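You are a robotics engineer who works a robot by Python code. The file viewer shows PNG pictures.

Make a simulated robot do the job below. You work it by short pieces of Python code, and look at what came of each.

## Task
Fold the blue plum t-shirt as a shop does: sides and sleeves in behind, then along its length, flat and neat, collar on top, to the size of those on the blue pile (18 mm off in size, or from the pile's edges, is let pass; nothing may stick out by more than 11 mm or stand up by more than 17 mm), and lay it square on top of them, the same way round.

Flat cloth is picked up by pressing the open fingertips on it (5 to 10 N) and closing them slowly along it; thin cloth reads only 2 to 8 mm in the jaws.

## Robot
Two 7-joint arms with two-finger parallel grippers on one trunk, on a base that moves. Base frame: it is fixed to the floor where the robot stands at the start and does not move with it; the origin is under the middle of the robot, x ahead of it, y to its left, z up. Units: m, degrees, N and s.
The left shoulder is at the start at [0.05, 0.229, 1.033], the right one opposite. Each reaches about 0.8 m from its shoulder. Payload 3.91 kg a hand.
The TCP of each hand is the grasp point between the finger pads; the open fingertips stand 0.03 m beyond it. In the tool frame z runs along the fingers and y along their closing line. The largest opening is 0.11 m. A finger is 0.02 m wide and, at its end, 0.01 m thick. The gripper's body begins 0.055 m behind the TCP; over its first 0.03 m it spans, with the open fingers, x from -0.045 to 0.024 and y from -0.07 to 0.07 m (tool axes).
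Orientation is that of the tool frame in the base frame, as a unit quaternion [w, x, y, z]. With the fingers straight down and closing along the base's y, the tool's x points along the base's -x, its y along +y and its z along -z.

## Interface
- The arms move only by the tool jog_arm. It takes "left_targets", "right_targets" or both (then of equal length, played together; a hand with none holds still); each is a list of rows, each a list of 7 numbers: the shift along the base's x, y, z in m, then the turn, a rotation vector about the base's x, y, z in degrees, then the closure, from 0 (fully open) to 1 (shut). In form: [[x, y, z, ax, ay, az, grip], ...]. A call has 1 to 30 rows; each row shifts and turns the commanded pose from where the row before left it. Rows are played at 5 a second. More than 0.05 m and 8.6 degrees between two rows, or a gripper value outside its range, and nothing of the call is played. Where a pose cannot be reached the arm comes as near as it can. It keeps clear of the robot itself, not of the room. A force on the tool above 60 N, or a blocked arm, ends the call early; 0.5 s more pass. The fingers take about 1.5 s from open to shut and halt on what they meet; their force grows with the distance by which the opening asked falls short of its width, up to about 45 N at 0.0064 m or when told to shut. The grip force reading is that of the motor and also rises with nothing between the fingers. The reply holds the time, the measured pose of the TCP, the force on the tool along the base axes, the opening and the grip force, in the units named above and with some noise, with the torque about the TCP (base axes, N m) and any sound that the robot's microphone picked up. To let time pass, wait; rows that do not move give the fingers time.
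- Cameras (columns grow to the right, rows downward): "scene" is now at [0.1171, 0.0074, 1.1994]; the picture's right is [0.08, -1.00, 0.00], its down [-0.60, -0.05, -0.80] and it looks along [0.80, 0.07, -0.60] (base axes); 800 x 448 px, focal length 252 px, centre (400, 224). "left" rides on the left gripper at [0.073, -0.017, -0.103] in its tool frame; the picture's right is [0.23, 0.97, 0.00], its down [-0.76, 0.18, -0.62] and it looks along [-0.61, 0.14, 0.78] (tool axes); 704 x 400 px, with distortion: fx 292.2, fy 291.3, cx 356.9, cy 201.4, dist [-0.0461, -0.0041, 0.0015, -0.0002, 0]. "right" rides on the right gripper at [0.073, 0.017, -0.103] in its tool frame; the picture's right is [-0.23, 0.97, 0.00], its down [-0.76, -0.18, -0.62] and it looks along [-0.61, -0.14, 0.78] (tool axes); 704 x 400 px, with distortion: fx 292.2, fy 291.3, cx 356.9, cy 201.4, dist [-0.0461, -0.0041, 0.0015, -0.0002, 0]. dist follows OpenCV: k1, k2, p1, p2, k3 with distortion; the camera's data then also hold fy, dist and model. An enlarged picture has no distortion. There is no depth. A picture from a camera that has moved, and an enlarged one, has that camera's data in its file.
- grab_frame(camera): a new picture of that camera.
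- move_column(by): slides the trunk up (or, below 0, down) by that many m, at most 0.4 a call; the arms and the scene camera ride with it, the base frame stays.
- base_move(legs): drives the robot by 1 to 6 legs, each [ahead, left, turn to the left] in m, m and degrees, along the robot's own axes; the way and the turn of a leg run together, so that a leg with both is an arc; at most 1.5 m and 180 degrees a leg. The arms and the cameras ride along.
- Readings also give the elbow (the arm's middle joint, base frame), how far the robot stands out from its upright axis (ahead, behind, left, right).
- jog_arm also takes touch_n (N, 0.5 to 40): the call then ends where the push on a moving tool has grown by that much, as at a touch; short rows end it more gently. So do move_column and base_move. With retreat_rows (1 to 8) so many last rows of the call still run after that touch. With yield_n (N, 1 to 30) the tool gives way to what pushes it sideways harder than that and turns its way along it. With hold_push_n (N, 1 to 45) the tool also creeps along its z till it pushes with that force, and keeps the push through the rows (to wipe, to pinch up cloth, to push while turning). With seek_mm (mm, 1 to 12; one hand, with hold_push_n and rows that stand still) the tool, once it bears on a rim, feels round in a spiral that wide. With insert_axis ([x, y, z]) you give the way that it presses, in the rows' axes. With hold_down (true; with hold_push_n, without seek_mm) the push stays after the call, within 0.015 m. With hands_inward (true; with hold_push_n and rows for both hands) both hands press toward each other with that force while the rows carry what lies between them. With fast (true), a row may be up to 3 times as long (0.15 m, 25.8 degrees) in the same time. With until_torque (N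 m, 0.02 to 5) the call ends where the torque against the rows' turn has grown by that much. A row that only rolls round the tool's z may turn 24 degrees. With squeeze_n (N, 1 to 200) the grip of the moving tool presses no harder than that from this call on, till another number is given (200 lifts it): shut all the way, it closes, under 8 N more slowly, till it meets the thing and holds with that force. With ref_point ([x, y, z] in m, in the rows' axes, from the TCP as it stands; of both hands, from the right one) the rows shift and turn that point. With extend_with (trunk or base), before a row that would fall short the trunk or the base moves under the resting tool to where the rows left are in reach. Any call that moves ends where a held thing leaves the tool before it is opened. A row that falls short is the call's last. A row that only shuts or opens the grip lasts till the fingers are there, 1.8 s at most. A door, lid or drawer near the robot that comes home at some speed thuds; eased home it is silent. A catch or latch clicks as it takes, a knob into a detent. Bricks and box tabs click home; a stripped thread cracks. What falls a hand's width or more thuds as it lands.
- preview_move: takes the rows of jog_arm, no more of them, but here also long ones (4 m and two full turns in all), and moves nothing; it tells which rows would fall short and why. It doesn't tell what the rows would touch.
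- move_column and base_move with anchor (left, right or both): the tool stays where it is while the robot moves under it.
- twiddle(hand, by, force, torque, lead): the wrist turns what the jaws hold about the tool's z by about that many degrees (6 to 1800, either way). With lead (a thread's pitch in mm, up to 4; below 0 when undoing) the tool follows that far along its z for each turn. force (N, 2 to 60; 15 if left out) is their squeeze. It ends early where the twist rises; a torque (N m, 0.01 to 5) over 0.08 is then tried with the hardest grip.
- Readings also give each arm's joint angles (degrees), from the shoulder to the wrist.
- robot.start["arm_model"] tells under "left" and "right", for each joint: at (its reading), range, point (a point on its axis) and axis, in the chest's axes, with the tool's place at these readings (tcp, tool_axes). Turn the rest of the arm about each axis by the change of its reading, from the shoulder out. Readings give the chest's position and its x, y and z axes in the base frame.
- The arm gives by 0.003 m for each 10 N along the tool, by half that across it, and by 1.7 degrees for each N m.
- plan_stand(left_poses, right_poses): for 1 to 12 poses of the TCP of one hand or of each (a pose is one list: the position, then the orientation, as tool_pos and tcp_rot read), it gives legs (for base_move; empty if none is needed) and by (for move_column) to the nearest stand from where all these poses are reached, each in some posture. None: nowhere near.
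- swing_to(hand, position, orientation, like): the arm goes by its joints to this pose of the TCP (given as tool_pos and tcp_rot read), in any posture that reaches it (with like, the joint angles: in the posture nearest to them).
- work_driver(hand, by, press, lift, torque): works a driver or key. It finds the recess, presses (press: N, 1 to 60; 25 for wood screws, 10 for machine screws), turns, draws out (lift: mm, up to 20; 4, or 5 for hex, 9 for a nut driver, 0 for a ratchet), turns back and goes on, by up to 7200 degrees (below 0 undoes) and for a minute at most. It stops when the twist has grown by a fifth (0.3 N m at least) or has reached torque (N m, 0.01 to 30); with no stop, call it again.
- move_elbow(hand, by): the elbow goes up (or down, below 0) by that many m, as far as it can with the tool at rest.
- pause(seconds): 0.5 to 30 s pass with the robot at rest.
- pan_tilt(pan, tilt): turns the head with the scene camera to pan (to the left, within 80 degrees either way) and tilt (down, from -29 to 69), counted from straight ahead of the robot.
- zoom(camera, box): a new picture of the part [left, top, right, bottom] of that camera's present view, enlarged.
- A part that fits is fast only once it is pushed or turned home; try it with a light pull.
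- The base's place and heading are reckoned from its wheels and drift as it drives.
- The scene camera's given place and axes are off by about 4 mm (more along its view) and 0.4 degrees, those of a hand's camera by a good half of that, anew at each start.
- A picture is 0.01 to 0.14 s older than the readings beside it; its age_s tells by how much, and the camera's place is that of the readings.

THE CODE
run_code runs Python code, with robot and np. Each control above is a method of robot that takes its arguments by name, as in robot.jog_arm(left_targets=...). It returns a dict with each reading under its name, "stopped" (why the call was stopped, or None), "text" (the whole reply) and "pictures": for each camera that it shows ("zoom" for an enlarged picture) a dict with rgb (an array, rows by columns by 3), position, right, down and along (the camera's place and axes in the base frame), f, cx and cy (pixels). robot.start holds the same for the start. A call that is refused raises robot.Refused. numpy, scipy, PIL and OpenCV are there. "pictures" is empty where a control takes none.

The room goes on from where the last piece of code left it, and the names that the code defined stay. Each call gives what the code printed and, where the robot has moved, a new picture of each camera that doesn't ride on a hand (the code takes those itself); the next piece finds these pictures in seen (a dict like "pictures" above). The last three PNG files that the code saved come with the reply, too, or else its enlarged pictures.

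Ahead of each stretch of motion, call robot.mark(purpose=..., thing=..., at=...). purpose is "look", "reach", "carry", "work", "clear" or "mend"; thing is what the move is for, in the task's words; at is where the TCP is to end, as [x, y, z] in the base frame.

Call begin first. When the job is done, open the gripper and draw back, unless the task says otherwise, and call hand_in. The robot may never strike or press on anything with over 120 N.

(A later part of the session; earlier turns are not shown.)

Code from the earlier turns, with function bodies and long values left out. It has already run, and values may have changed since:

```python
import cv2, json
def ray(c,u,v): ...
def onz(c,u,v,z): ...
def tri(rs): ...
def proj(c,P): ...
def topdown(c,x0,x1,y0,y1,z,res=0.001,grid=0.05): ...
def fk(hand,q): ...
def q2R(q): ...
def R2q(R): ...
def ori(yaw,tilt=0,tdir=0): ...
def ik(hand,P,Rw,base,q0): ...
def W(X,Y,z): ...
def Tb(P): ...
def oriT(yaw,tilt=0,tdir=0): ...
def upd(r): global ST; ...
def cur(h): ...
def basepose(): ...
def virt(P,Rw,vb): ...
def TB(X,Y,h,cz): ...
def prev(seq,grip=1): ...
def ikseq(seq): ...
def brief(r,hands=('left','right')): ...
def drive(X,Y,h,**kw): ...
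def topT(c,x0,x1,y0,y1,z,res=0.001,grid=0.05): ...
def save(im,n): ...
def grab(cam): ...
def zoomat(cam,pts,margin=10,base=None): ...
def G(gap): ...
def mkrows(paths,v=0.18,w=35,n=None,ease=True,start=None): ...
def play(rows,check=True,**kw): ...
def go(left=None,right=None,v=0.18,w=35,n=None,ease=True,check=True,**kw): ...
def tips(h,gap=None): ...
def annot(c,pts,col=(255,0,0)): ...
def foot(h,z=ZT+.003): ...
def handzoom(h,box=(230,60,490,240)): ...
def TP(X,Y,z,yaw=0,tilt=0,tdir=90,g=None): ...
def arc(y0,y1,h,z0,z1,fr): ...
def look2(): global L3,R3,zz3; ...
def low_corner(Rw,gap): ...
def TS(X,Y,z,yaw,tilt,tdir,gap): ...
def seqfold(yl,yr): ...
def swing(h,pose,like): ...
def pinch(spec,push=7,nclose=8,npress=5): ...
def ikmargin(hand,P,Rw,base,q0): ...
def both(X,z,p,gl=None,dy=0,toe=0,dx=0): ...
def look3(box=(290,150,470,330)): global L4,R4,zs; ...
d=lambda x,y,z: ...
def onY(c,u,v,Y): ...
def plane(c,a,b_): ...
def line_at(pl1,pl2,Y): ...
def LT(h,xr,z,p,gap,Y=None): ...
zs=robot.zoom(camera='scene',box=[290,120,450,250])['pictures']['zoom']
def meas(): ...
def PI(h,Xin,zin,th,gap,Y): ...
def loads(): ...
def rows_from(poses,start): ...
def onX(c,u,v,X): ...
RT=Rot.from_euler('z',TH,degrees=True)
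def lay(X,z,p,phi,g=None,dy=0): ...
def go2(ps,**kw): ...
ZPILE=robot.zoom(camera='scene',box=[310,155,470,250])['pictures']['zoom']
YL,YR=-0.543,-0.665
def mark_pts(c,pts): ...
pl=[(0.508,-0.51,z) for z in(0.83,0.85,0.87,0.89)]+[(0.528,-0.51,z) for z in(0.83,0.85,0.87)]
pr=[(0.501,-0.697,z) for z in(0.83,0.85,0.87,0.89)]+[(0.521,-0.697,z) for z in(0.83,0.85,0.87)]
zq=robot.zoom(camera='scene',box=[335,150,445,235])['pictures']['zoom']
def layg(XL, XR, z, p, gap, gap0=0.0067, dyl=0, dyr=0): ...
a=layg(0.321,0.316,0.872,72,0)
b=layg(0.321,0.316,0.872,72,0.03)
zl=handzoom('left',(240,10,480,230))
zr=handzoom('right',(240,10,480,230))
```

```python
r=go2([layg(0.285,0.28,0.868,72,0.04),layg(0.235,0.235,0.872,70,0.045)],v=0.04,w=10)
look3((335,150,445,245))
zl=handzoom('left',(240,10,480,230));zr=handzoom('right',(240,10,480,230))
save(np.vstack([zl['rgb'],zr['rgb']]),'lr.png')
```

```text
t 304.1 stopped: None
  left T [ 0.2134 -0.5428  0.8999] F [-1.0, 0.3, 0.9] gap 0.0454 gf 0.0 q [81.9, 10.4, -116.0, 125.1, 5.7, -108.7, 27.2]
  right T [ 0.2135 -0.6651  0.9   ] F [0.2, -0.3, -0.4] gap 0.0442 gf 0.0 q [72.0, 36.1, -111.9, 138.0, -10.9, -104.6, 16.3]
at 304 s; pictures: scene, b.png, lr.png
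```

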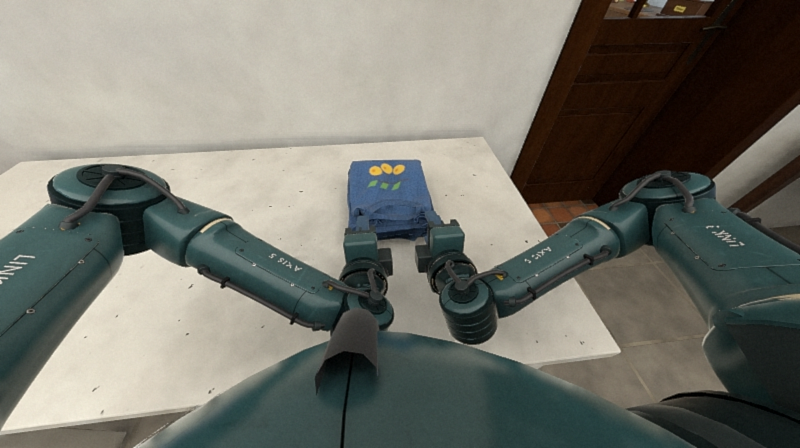

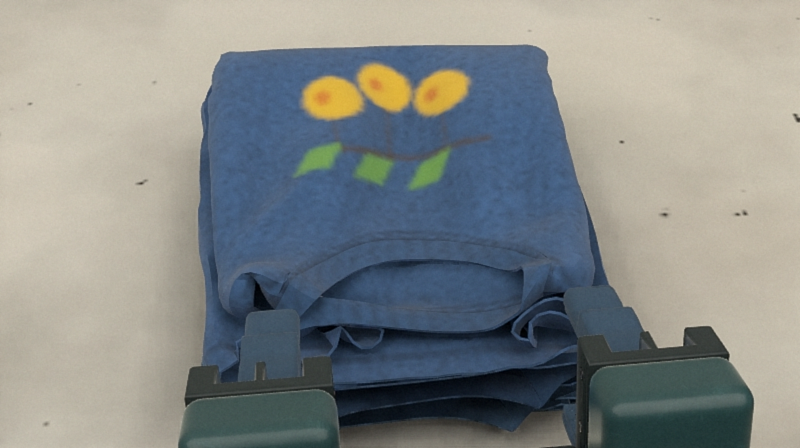

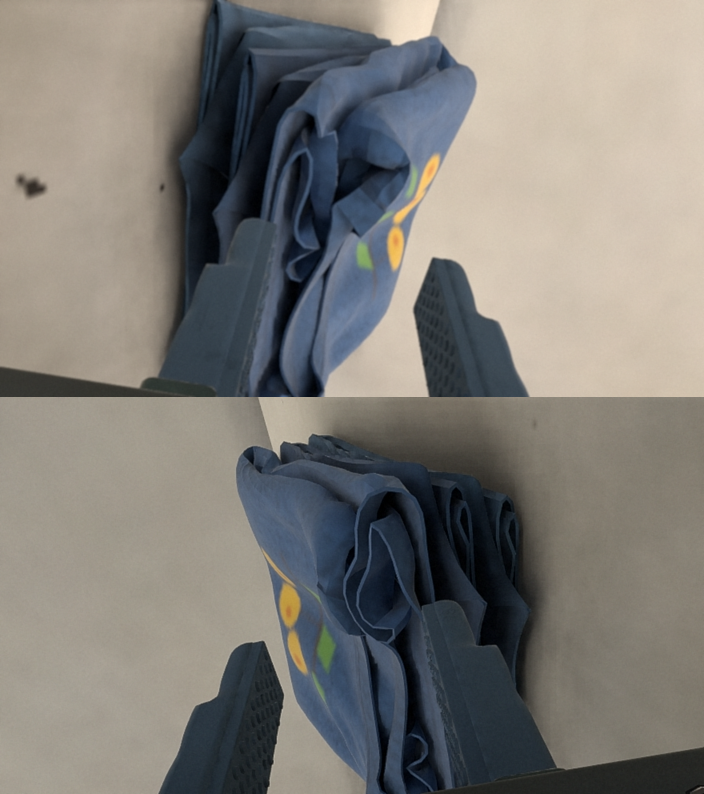

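```python
zq=robot.zoom(camera='scene',box=[340,190,445,245])['pictures']['zoom'];save(zq['rgb'],'b.png')
zl=handzoom('left',(270,20,430,200));zr=handzoom('right',(280,20,440,200))
save(np.vstack([np.rot90(zl['rgb'],1),np.rot90(zr['rgb'],-1)]) ,'lr.png')
print(zl['rgb'].shape)
save(np.hstack([topT(ZPILE,0.22,0.56,-0.74,-0.46,0.838,0.0007,0.02),topT(zs,0.22,0.56,-0.74,-0.46,0.868,0.0007,0.02)]),'top.png')
```

```text
(397, 704, 3)
at 304 s; pictures: b.png, lr.png, top.png
```

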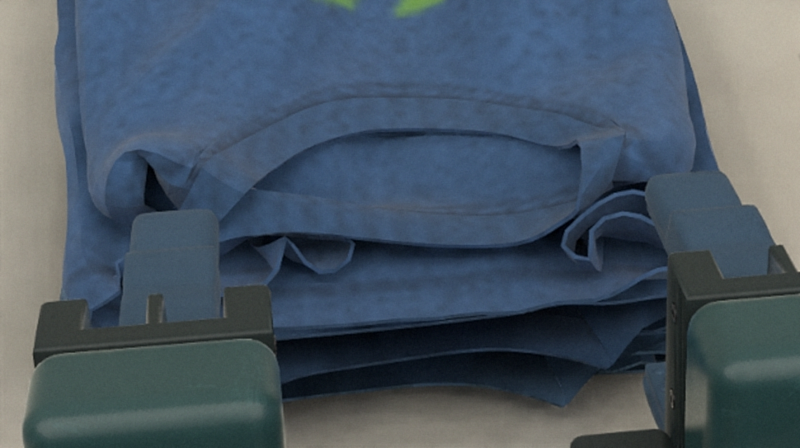

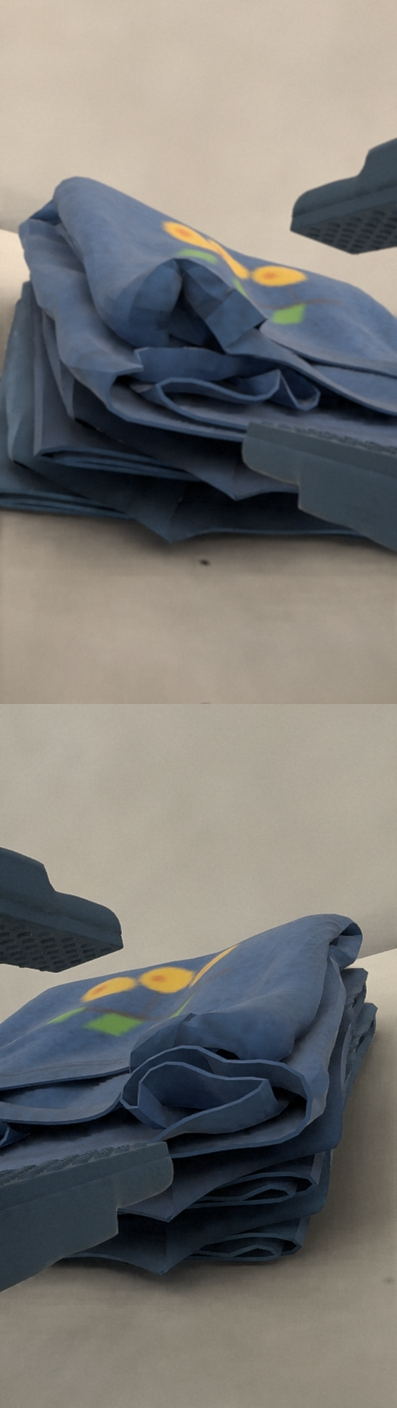

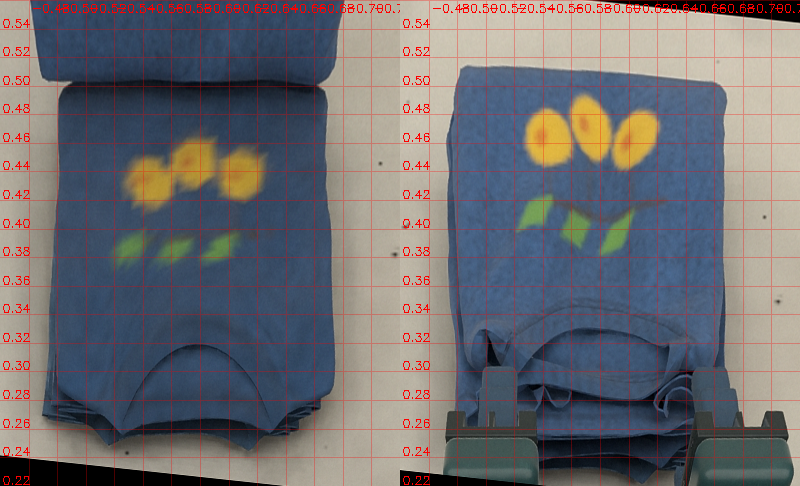

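```python
lu=lambda c_,r_:(703-r_,c_)
ru=lambda c_,r_:(r_-704,396-c_)
for nm,rs in[('L tent',[ray(zq,143,150),ray(zl,*lu(185,258))]),
 ('L neck in',[ray(zq,255,188),ray(zl,*lu(265,322))]),
 ('R neck top',[ray(zq,582,143),ray(zr,*ru(190,1013))]),
 ('R neck low',[ray(zq,578,208),ray(zr,*ru(130,1072))]),
 ('R loop end',[ray(zq,598,268),ray(zr,*ru(160,1138))]),
 ('L far top',[ray(zs,225,53),ray(zl,*lu(75,178))]),
 ('R far top',[ray(zs,535,46),ray(zr,*ru(320,915))]),
 ('plum L l+s',[ray(zs,323,97),ray(zl,*lu(182,232))]),
 ('plum L r+s',[ray(zs,323,97),ray(zr,*ru(103,990))]),
 ('plum L l+r',[ray(zl,*lu(182,232)),ray(zr,*ru(103,990))]),
 ('plum R l+s',[ray(zs,433,94),ray(zl,*lu(270,275))]),
 ('leaf R l+s',[ray(zs,430,168),ray(zl,*lu(288,314))]),
 ('leaf L l+s',[ray(zs,318,158),ray(zl,*lu(198,255))]),
 ('leaf M r+s',[ray(zs,374,167),ray(zr,*ru(113,1023))]),
 ('pile neckL',[ray(ZPILE,*proj(ZPILE,np.array([W(0.2627,-0.5449,0.831)]))[0]),ray(zl,*lu(238,499))]),
 ('pile neckR',[ray(zq,606,369),ray(zr,*ru(168,1220))]),
 ('bot neckR',[ray(zq,562,406),ray(zr,*ru(163,1275))]),
 ]:
    p,e=tri(rs);print(nm,Tb(p),np.round(e,4))
```

```text
L tent [ 0.3022 -0.5265  0.8915] [0.0033 0.0033]
L neck in [ 0.2948 -0.5556  0.8805] [0.003 0.003]
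R neck top [ 0.3215 -0.6545  0.8713] [0.0068 0.0068]
R neck low [ 0.2935 -0.6447  0.8672] [0.0004 0.0004]
R loop end [ 0.2877 -0.6501  0.8458] [0.0008 0.0008]
L far top [ 0.4776 -0.5136  0.8884] [0.0061 0.0061]
R far top [ 0.4934 -0.6822  0.8735] [0.0007 0.0007]
plum L l+s [ 0.4387 -0.5631  0.8838] [0.0044 0.0044]
plum L r+s [ 0.4579 -0.561   0.8752] [0.0027 0.0027]
plum L l+r [ 0.4462 -0.5695  0.8796] [0.0013 0.0013]
plum R l+s [ 0.4466 -0.6213  0.8755] [0.0036 0.0036]
leaf R l+s [ 0.3955 -0.6144  0.8663] [0.0036 0.0036]
leaf L l+s [ 0.3904 -0.5586  0.8818] [0.0044 0.0044]
leaf M r+s [ 0.41   -0.5845  0.8627] [0.0019 0.0019]
pile neckL [ 0.2524 -0.5469  0.8407] [0.0024 0.0024]
pile neckR [ 0.2676 -0.6513  0.8261] [0.0012 0.0012]
bot neckR [ 0.2724 -0.6397  0.8039] [0.001 0.001]
at 304 s; pictures: none, as the robot has not moved
```

```python
z1=robot.zoom(camera='scene',box=[340,198,395,232])['pictures']['zoom'];z2=robot.zoom(camera='scene',box=[392,196,447,230])['pictures']['zoom']
def enh(im,g=1.6): 
    a=im.astype(float);return np.clip((a-15)*g,0,255).astype(np.uint8)
save(enh(np.vstack([z1['rgb'],z2['rgb']])),'b.png')
zl2=handzoom('left',(315,55,405,150));zr2=handzoom('right',(305,45,395,140))
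save(enh(np.hstack([np.rot90(zl2['rgb'],1),np.rot90(zr2['rgb'],-1)])) ,'lr.png')
```

```text
at 304 s; pictures: b.png, lr.png
```

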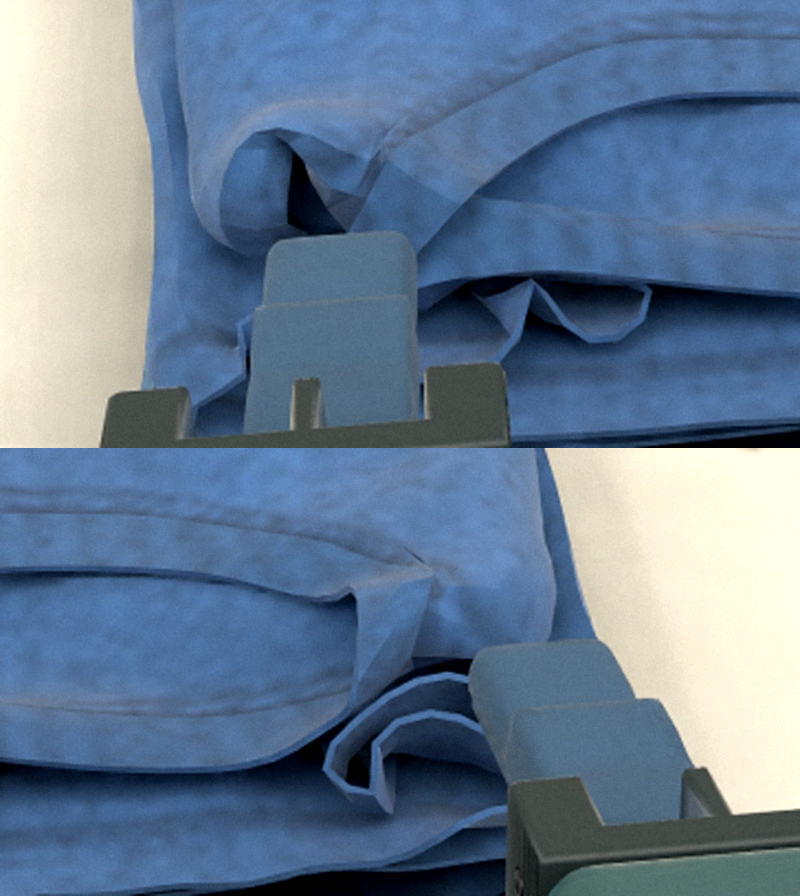

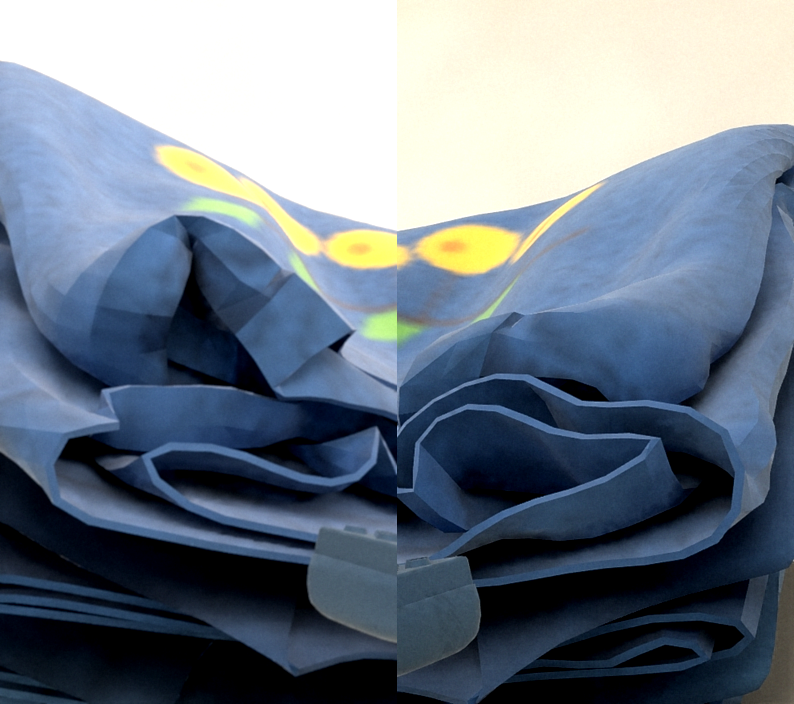

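```python
def epi(c1,uvs,c2,zsr,rot=0,g=1.6):
    im=enh(c2['rgb'],g).copy();pts=[]
    for k,uv in enumerate(uvs):
        for z in zsr:
            P=onz(c1,*uv,z);u,v=proj(c2,np.array([P]))[0];pts.append((u,v,z,k))
    H,Wd=im.shape[:2];im=np.ascontiguousarray(np.rot90(im,rot))
    for u,v,z,k in pts:
        if rot==-1:u,v=H-1-v,u
        elif rot==1:u,v=v,Wd-1-u
        col=[(255,0,0),(0,255,0),(255,255,0),(255,0,255),(0,255,255)][k%5]
        cv2.circle(im,(int(round(u)),int(round(v))),2,col,-1)
        if round(z*1000)%10==0: cv2.putText(im,'%d'%round(z*1000),(int(u)+4,int(v)+3),0,0.33,col,1)
    return im
zr3=robot.zoom(camera='right',box=[310,100,410,230])['pictures']['zoom']
zl3=robot.zoom(camera='left',box=[305,100,405,230])['pictures']['zoom']
uvs=[(470,246),(470,316),(380,243)]
zz_=np.arange(0.835,0.876,0.005)
save(np.hstack([epi(zq,uvs,zl3,zz_,1),epi(zq,uvs,zr3,zz_,-1)]),'lr.png')
for uv in uvs: print(uv,[Tb(onz(zq,*uv,z)) for z in(0.84,0.85,0.86)])
```

```text
(470, 246) [array([ 0.3066, -0.6149,  0.84  ]), array([ 0.2974, -0.6138,  0.85  ]), array([ 0.2882, -0.6128,  0.86  ])]
(470, 316) [array([ 0.2791, -0.6118,  0.84  ]), array([ 0.2705, -0.6108,  0.85  ]), array([ 0.262 , -0.6098,  0.86  ])]
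(380, 243) [array([ 0.3108, -0.5882,  0.84  ]), array([ 0.3015, -0.5877,  0.85  ]), array([ 0.2921, -0.5873,  0.86  ])]
at 304 s; pictures: lr.png
```

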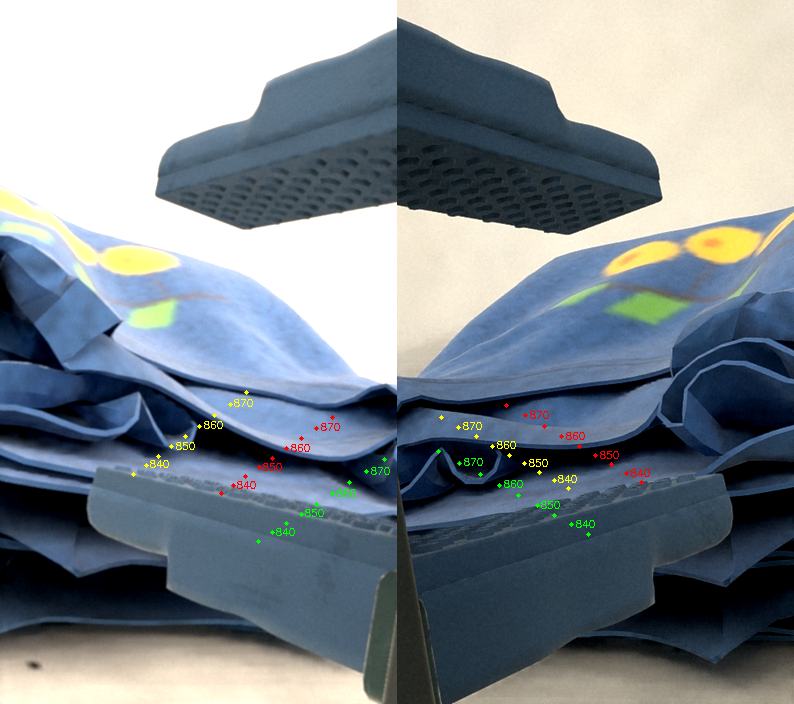

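```python
def LP(h,X,Y,z,p,toe,gap,shut=False):
    """pose from the lower finger's pad tip"""
    td=-toe if h=='left' else toe;pr_,tr=np.radians(p),np.radians(td)
    n_=np.array([np.cos(pr_)*np.cos(tr),np.cos(pr_)*np.sin(tr),np.sin(pr_)]);M=np.array([X,Y,z])+n_*gap/2
    return TP(M[0],M[1],M[2],(-90-toe) if h=='left' else (90+toe),p,td,1.0 if shut else G(gap))
t_=LP('right',0.284,-0.614,0.851,65,12,0.04);print(RT.inv().apply(t_[1].apply([[0,1,0],[0,0,1]])))
t_=LP('left',0.284,-0.614,0.851,65,12,0.04);print(RT.inv().apply(t_[1].apply([[0,1,0],[0,0,1]])))
robot.mark(purpose='mend',thing='tucked shoulders of the blue plum t-shirt',at=[float(x) for x in W(0.27,-0.63,0.885)])
r=go(left=[LP('left',0.245,-0.540,0.873,67,10,0.04),LP('left',0.255,-0.540,0.875,65,15,0.04)],right=[LP('right',0.262,-0.630,0.864,67,8,0.04),LP('right',0.284,-0.614,0.852,65,12,0.04)],v=0.05,w=15)
def lookn():
    global zq,zl,zr
    zq=robot.zoom(camera='scene',box=[340,185,445,245])['pictures']['zoom'];save(enh(zq['rgb'],1.4),'b.png')
    zl=handzoom('left',(270,30,440,260));zr=handzoom('right',(270,30,440,260))
    save(enh(np.hstack([np.rot90(zl['rgb'],1),np.rot90(zr['rgb'],-1)]),1.4),'lr.png')
lookn()
```

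```text
[[-0.4134 -0.0879 -0.9063]
 [ 0.8865  0.1884 -0.4226]]
[[ 0.4134 -0.0879  0.9063]
 [ 0.8865 -0.1884 -0.4226]]
t 306.4 stopped: None
  left T [ 0.2368 -0.5351  0.9059] F [-0.9, 0.3, 0.5] gap 0.0394 gf 0.2 q [89.3, 21.8, -117.8, 128.7, 5.8, -84.6, 20.8]
  right T [ 0.2648 -0.6176  0.8843] F [-0.7, -0.2, 1.7] gap 0.0409 gf 0.0 q [76.4, 34.7, -109.0, 127.4, -1.4, -82.2, 11.5]
at 306 s; pictures: scene, b.png, lr.png
```

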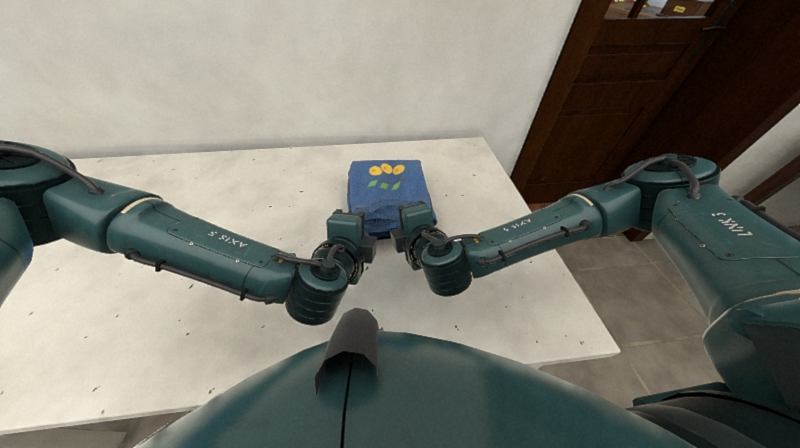

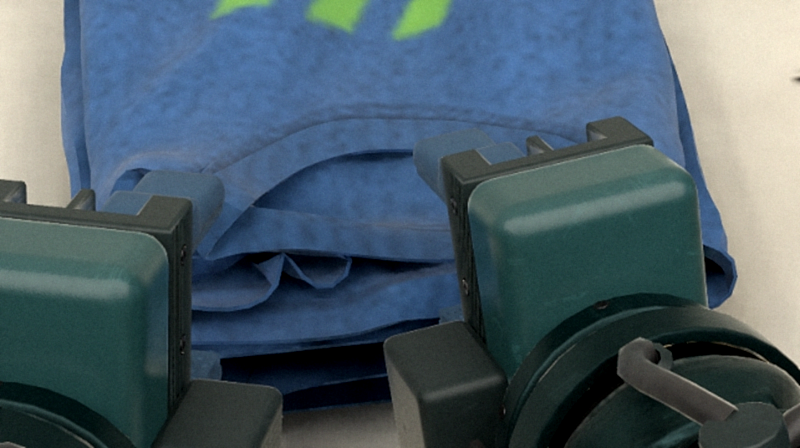

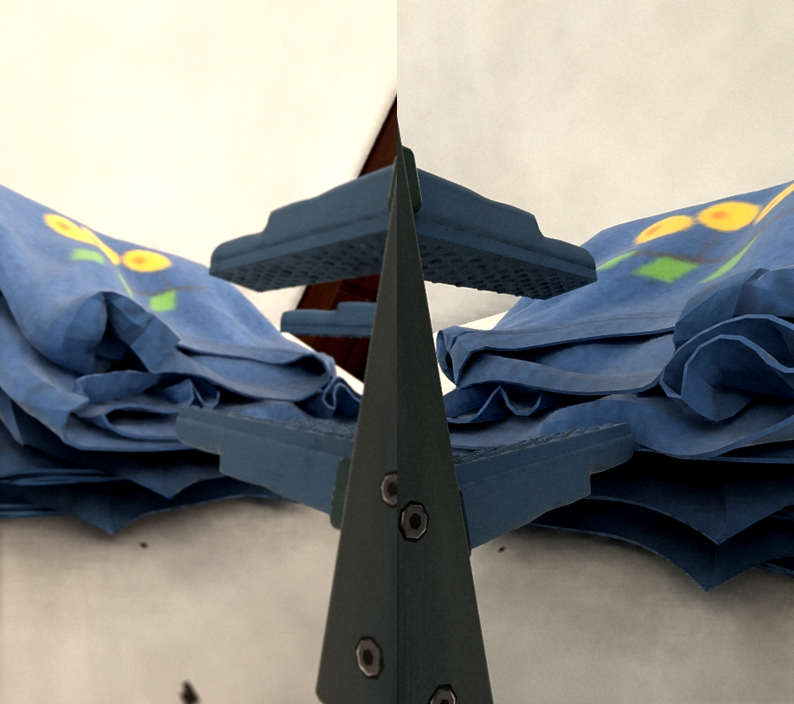

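```python
r=go(right=[LP('right',0.299,-0.613,0.8525,65,12,0.04),LP('right',0.310,-0.614,0.862,66,12,0.04),LP('right',0.314,-0.620,0.880,68,12,0.04)],v=0.035,w=15)
lookn()
```

```text
t 308.7 stopped: None
  left T [ 0.237  -0.5352  0.9059] F [-0.8, 0.0, 0.4] gap 0.0394 gf 0.0 q [89.3, 21.8, -117.7, 128.7, 5.9, -84.7, 20.8]
  right T [ 0.295  -0.624   0.9095] F [0.3, 0.1, -0.2] gap 0.0413 gf 0.0 q [80.0, 36.5, -107.9, 125.2, -0.7, -78.1, 10.5]
at 310 s; pictures: scene, b.png, lr.png
```

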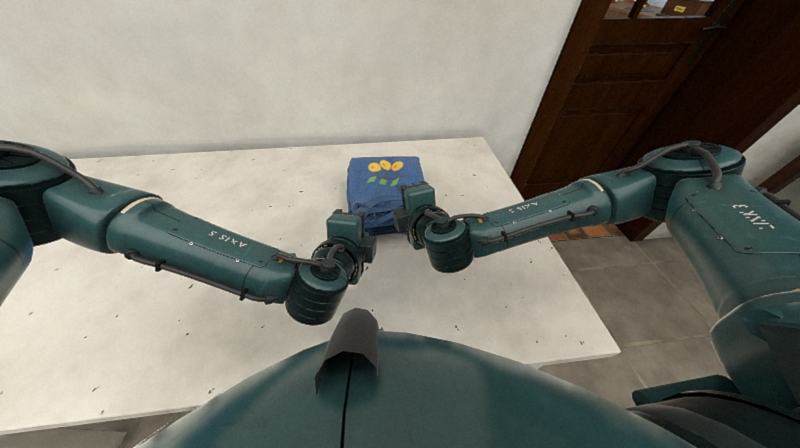

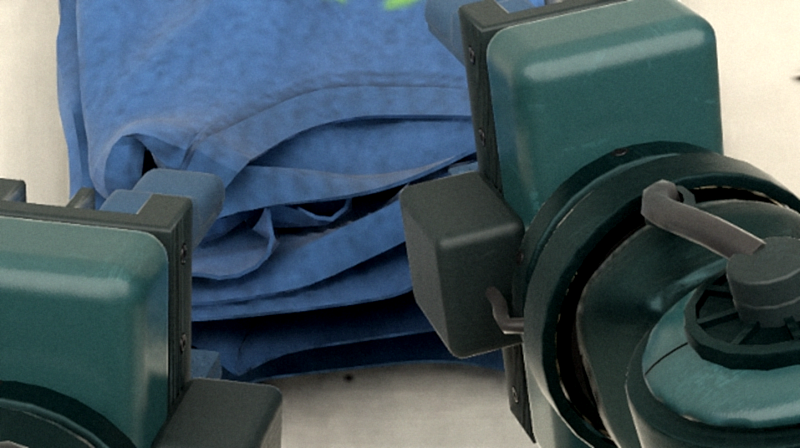

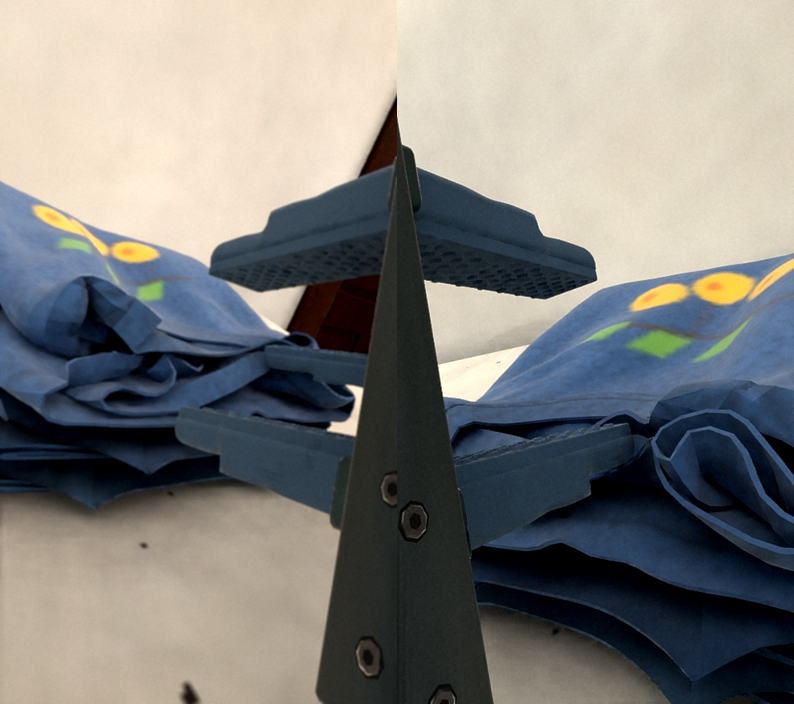

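```python
zq=robot.zoom(camera='scene',box=[335,150,445,245])['pictures']['zoom'];save(enh(zq['rgb'],1.4),'b.png')
zl=handzoom('left',(325,130,385,240));zr=handzoom('right',(330,70,410,190))
save(enh(np.hstack([np.rot90(zl['rgb'],1),np.rot90(zr['rgb'],-1)]),1.9),'lr.png')
save(np.hstack([topT(ZPILE,0.22,0.56,-0.74,-0.46,0.81,0.0007,0.02),topT(zs,0.22,0.56,-0.74,-0.46,0.81,0.0007,0.02),topT(zq,0.22,0.56,-0.74,-0.46,0.81,0.0007,0.02)]),'top.png')
```

```text
at 312 s; pictures: b.png, lr.png, top.png
```

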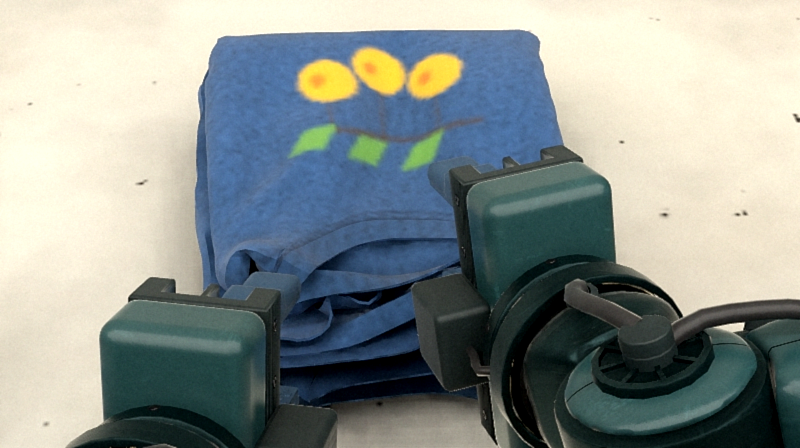

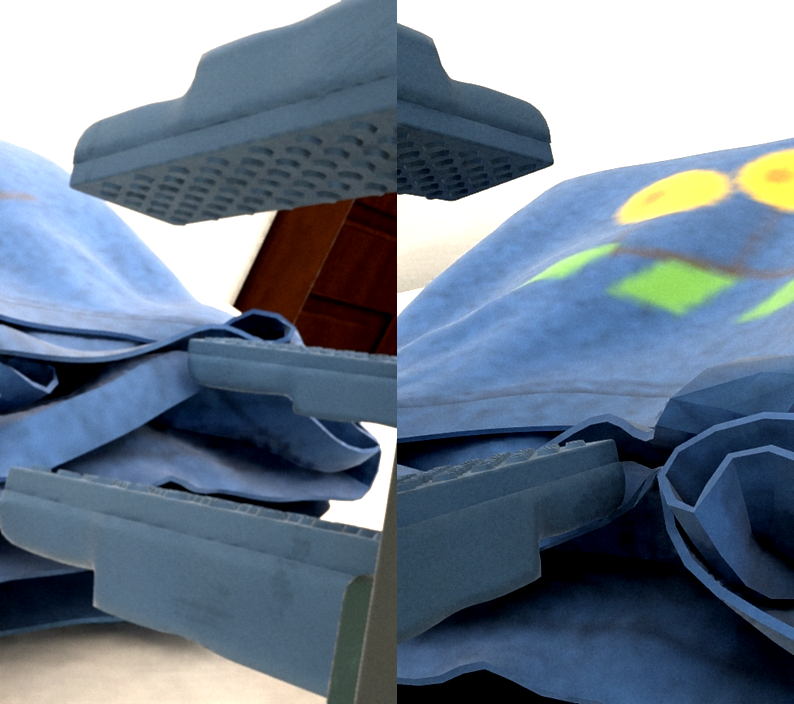

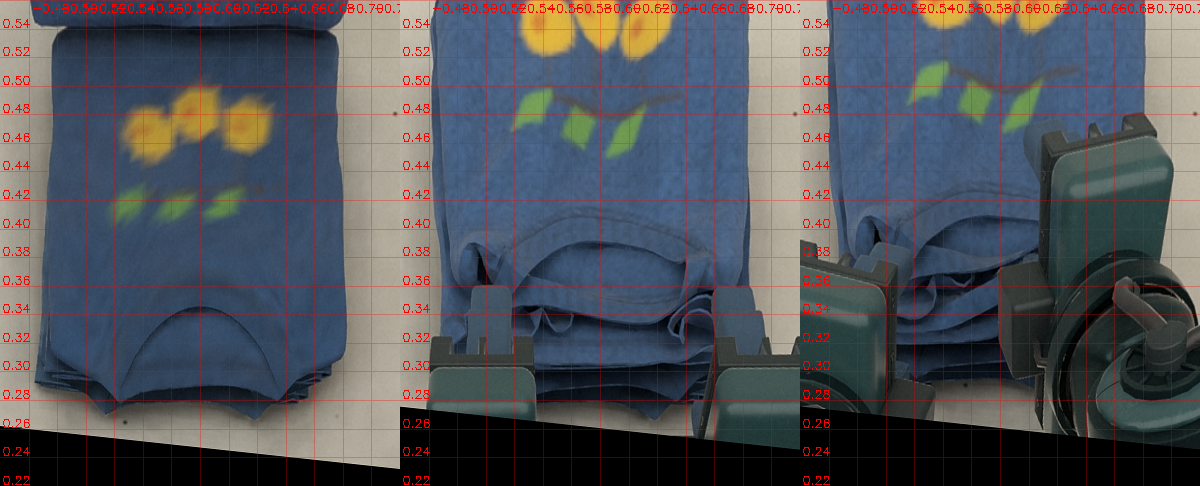

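```python
r=go(right=[LP('right',0.328,-0.620,0.8795,68,12,0.04)],v=0.025,w=15,ease=False)
zq=robot.zoom(camera='scene',box=[335,150,445,245])['pictures']['zoom'];save(enh(zq['rgb'],1.4),'b.png')
zl=handzoom('left',(325,130,385,240));zr=handzoom('right',(325,70,405,190))
save(enh(np.hstack([np.rot90(zl['rgb'],1),np.rot90(zr['rgb'],-1)]),1.9),'lr.png')
```

```text
t 312.4 stopped: None
  left T [ 0.2371 -0.5351  0.9058] F [-1.0, 0.2, 0.5] gap 0.0394 gf 0.1 q [89.3, 21.8, -117.7, 128.7, 5.9, -84.7, 20.8]
  right T [ 0.3084 -0.6244  0.909 ] F [-0.1, -0.3, -0.1] gap 0.0413 gf 0.1 q [80.4, 36.7, -107.4, 122.8, -0.1, -75.1, 9.9]
at 313 s; pictures: scene, b.png, lr.png
```

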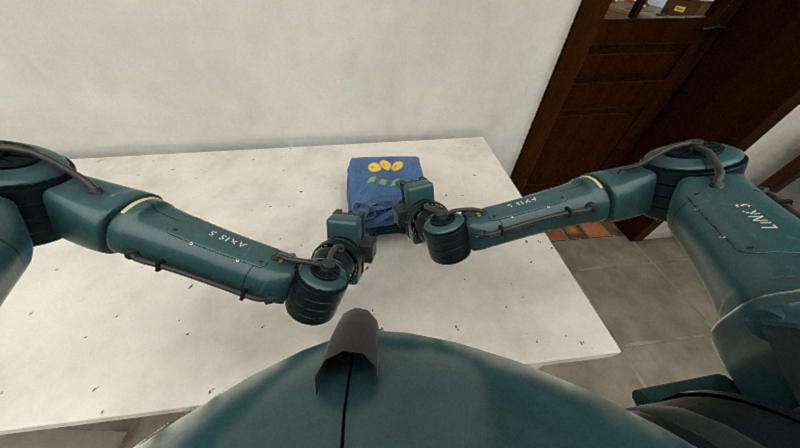

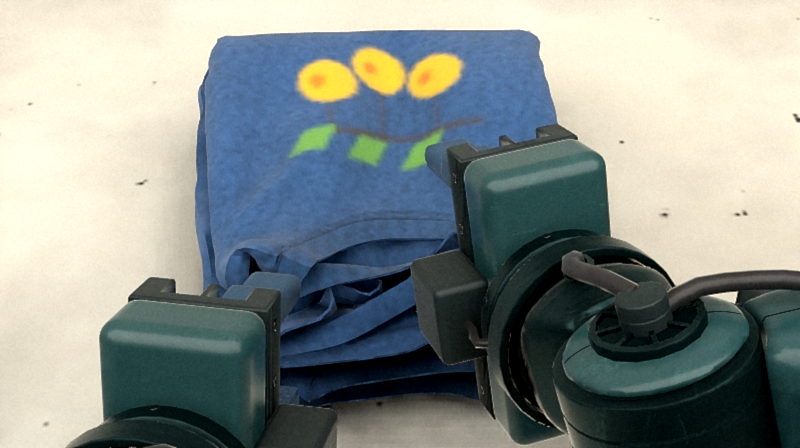

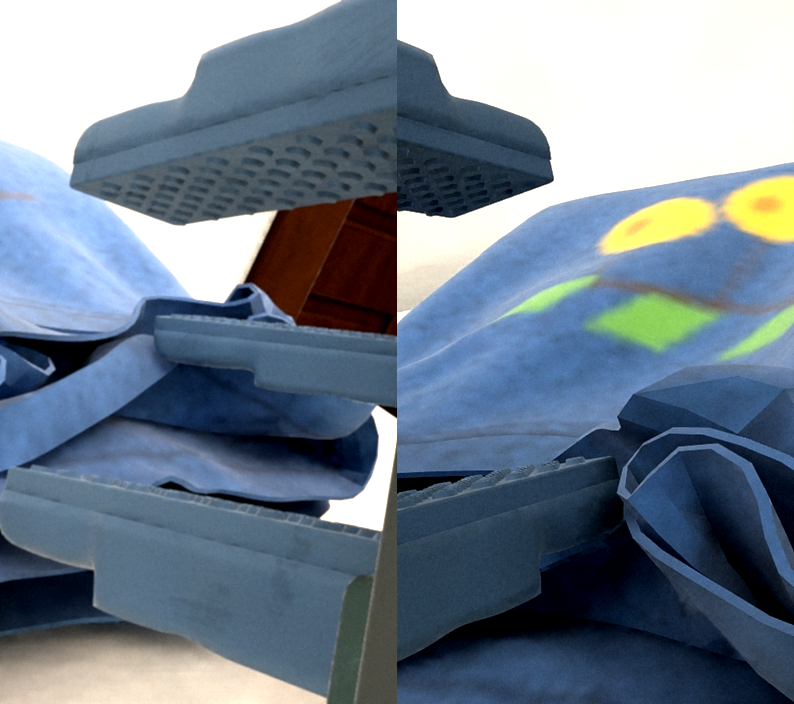

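```python
r=go(right=[LP('right',0.300,-0.620,0.874,68,12,0.04),LP('right',0.268,-0.640,0.880,66,12,0.04)],v=0.04,w=15)
lookn()
```

```text
t 316.0 stopped: None
  left T [ 0.237  -0.5352  0.9058] F [-0.9, 0.2, 0.6] gap 0.0394 gf 0.0 q [89.2, 21.8, -117.8, 128.7, 5.8, -84.7, 20.8]
  right T [ 0.2489 -0.6445  0.9102] F [0.2, -0.1, -0.2] gap 0.0413 gf 0.1 q [78.6, 41.1, -109.4, 135.0, -2.9, -83.5, 10.7]
at 316 s; pictures: scene, b.png, lr.png
```

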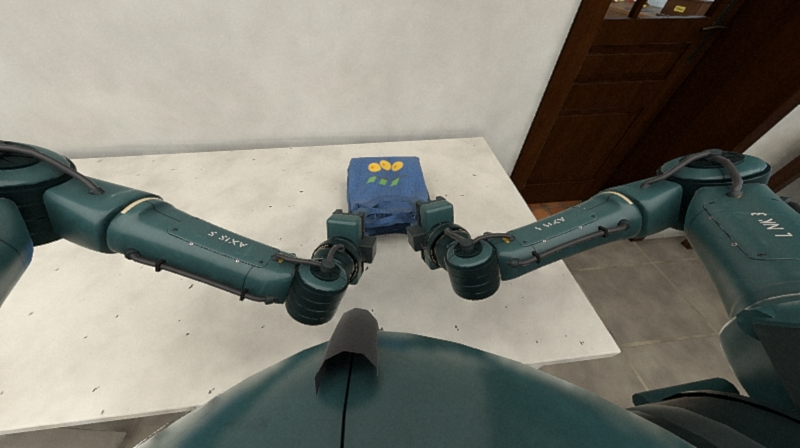

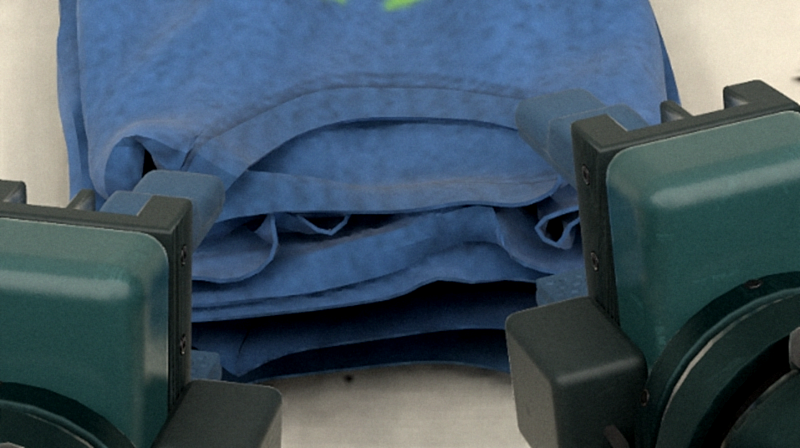

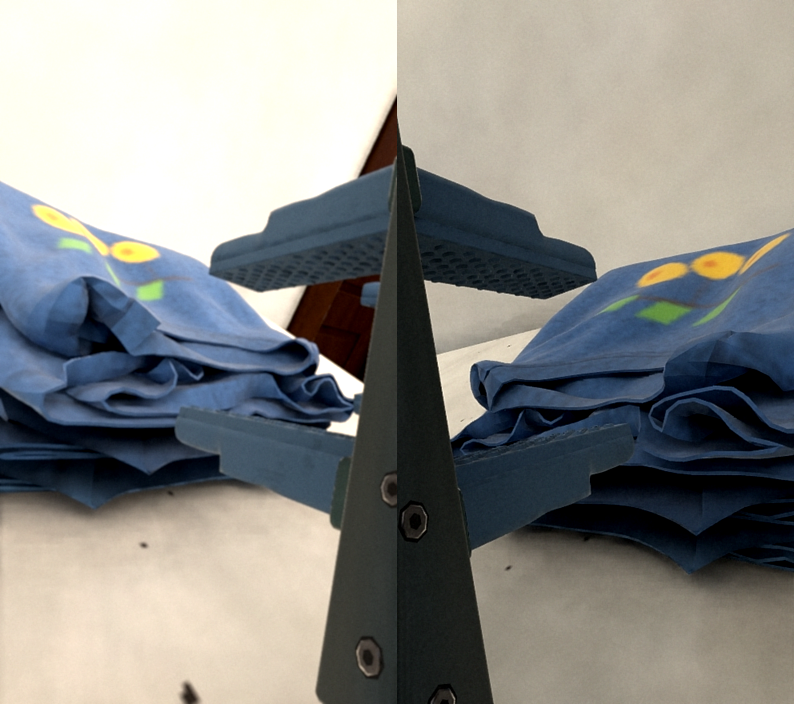

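```python
ZLa=handzoom('left',(290,40,430,200));ZRa=handzoom('right',(290,40,430,200));ZSa=zq
robot.mark(purpose='mend',thing='tucked shoulders of the blue plum t-shirt',at=[float(x) for x in W(0.32,-0.60,0.89)])
YL,YR=-0.534,-0.664
a=(TP(0.285,YL,0.915,-95,42,-5,G(0.04)),TP(0.29,YR,0.915,95,42,5,G(0.04)))
b=both(0.325,0.925,10,G(0.04))
r=go2([a,b],v=0.08,w=30)
zq=robot.zoom(camera='scene',box=[335,150,445,245])['pictures']['zoom'];save(enh(zq['rgb'],1.3),'b.png')
L4=grab('left');R4=grab('right');save(enh(np.vstack([L4['rgb'],R4['rgb']]),1.3),'lr.png')
```

```text
t 319.1 stopped: None
  left T [ 0.3196 -0.5345  0.9544] F [-0.5, 0.5, 0.1] gap 0.0394 gf 0.1 q [97.2, 13.9, -94.6, 83.5, 87.8, -84.3, -22.1]
  right T [ 0.319  -0.6634  0.9544] F [0.2, -0.2, 0.2] gap 0.0413 gf 0.0 q [93.3, 32.3, -89.1, 95.7, 84.1, -87.9, -24.6]
at 319 s; pictures: scene, b.png, lr.png
```

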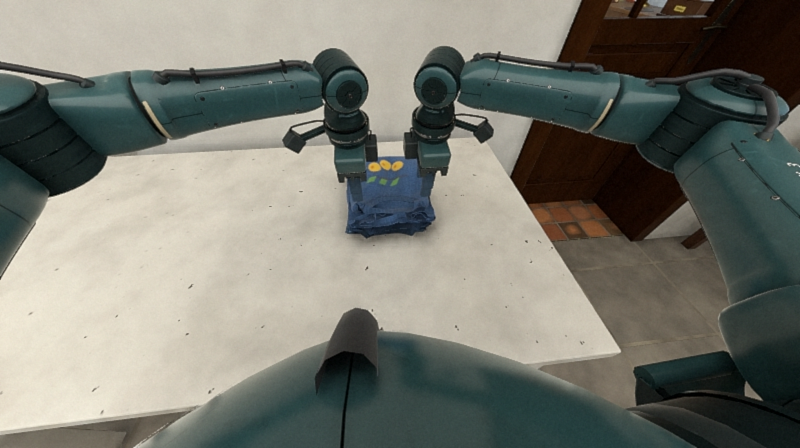

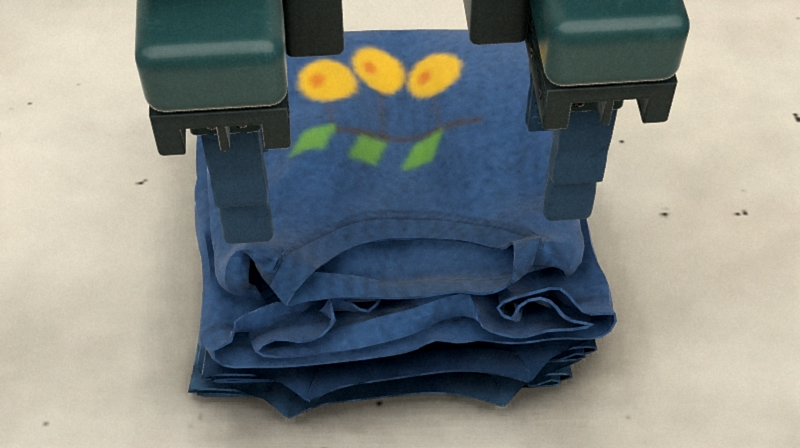

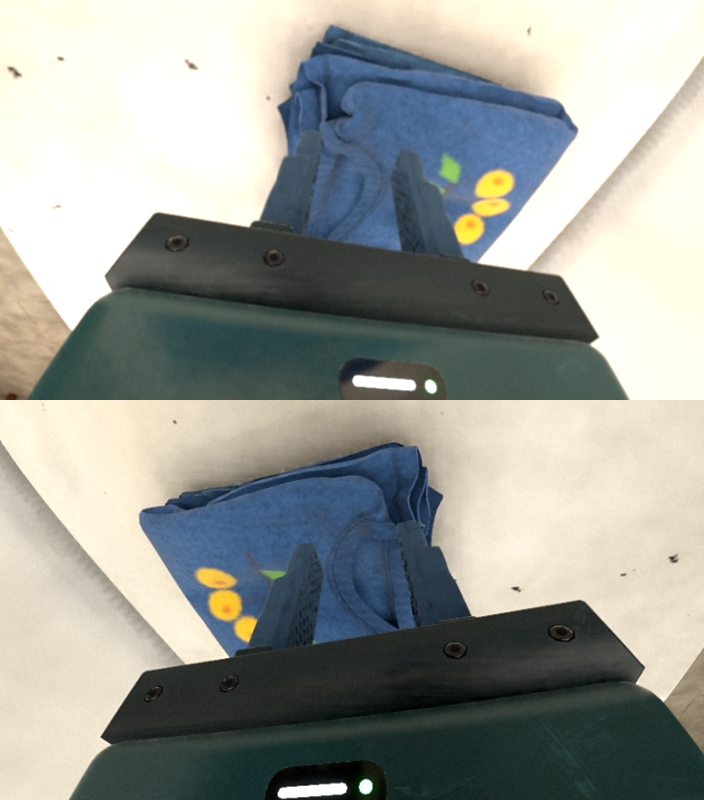

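```python
ZLb=handzoom('left',(265,15,425,165));ZRb=handzoom('right',(300,30,460,180))
save(enh(np.hstack([topT(ZLb,0.27,0.41,-0.60,-0.47,0.872,0.00025,0.01),topT(ZRb,0.27,0.41,-0.73,-0.60,0.868,0.00025,0.01)]),1.4),'top.png')
save(enh(np.hstack([np.rot90(ZLa['rgb'],1),np.rot90(ZLb['rgb'],1),np.rot90(ZRb['rgb'],-1),np.rot90(ZRa['rgb'],-1)]),1.4),'lr.png')
zq2=robot.zoom(camera='scene',box=[340,190,445,245])['pictures']['zoom'];save(enh(zq2['rgb'],1.5),'b.png')
```

```text
at 319 s; pictures: top.png, lr.png, b.png
```

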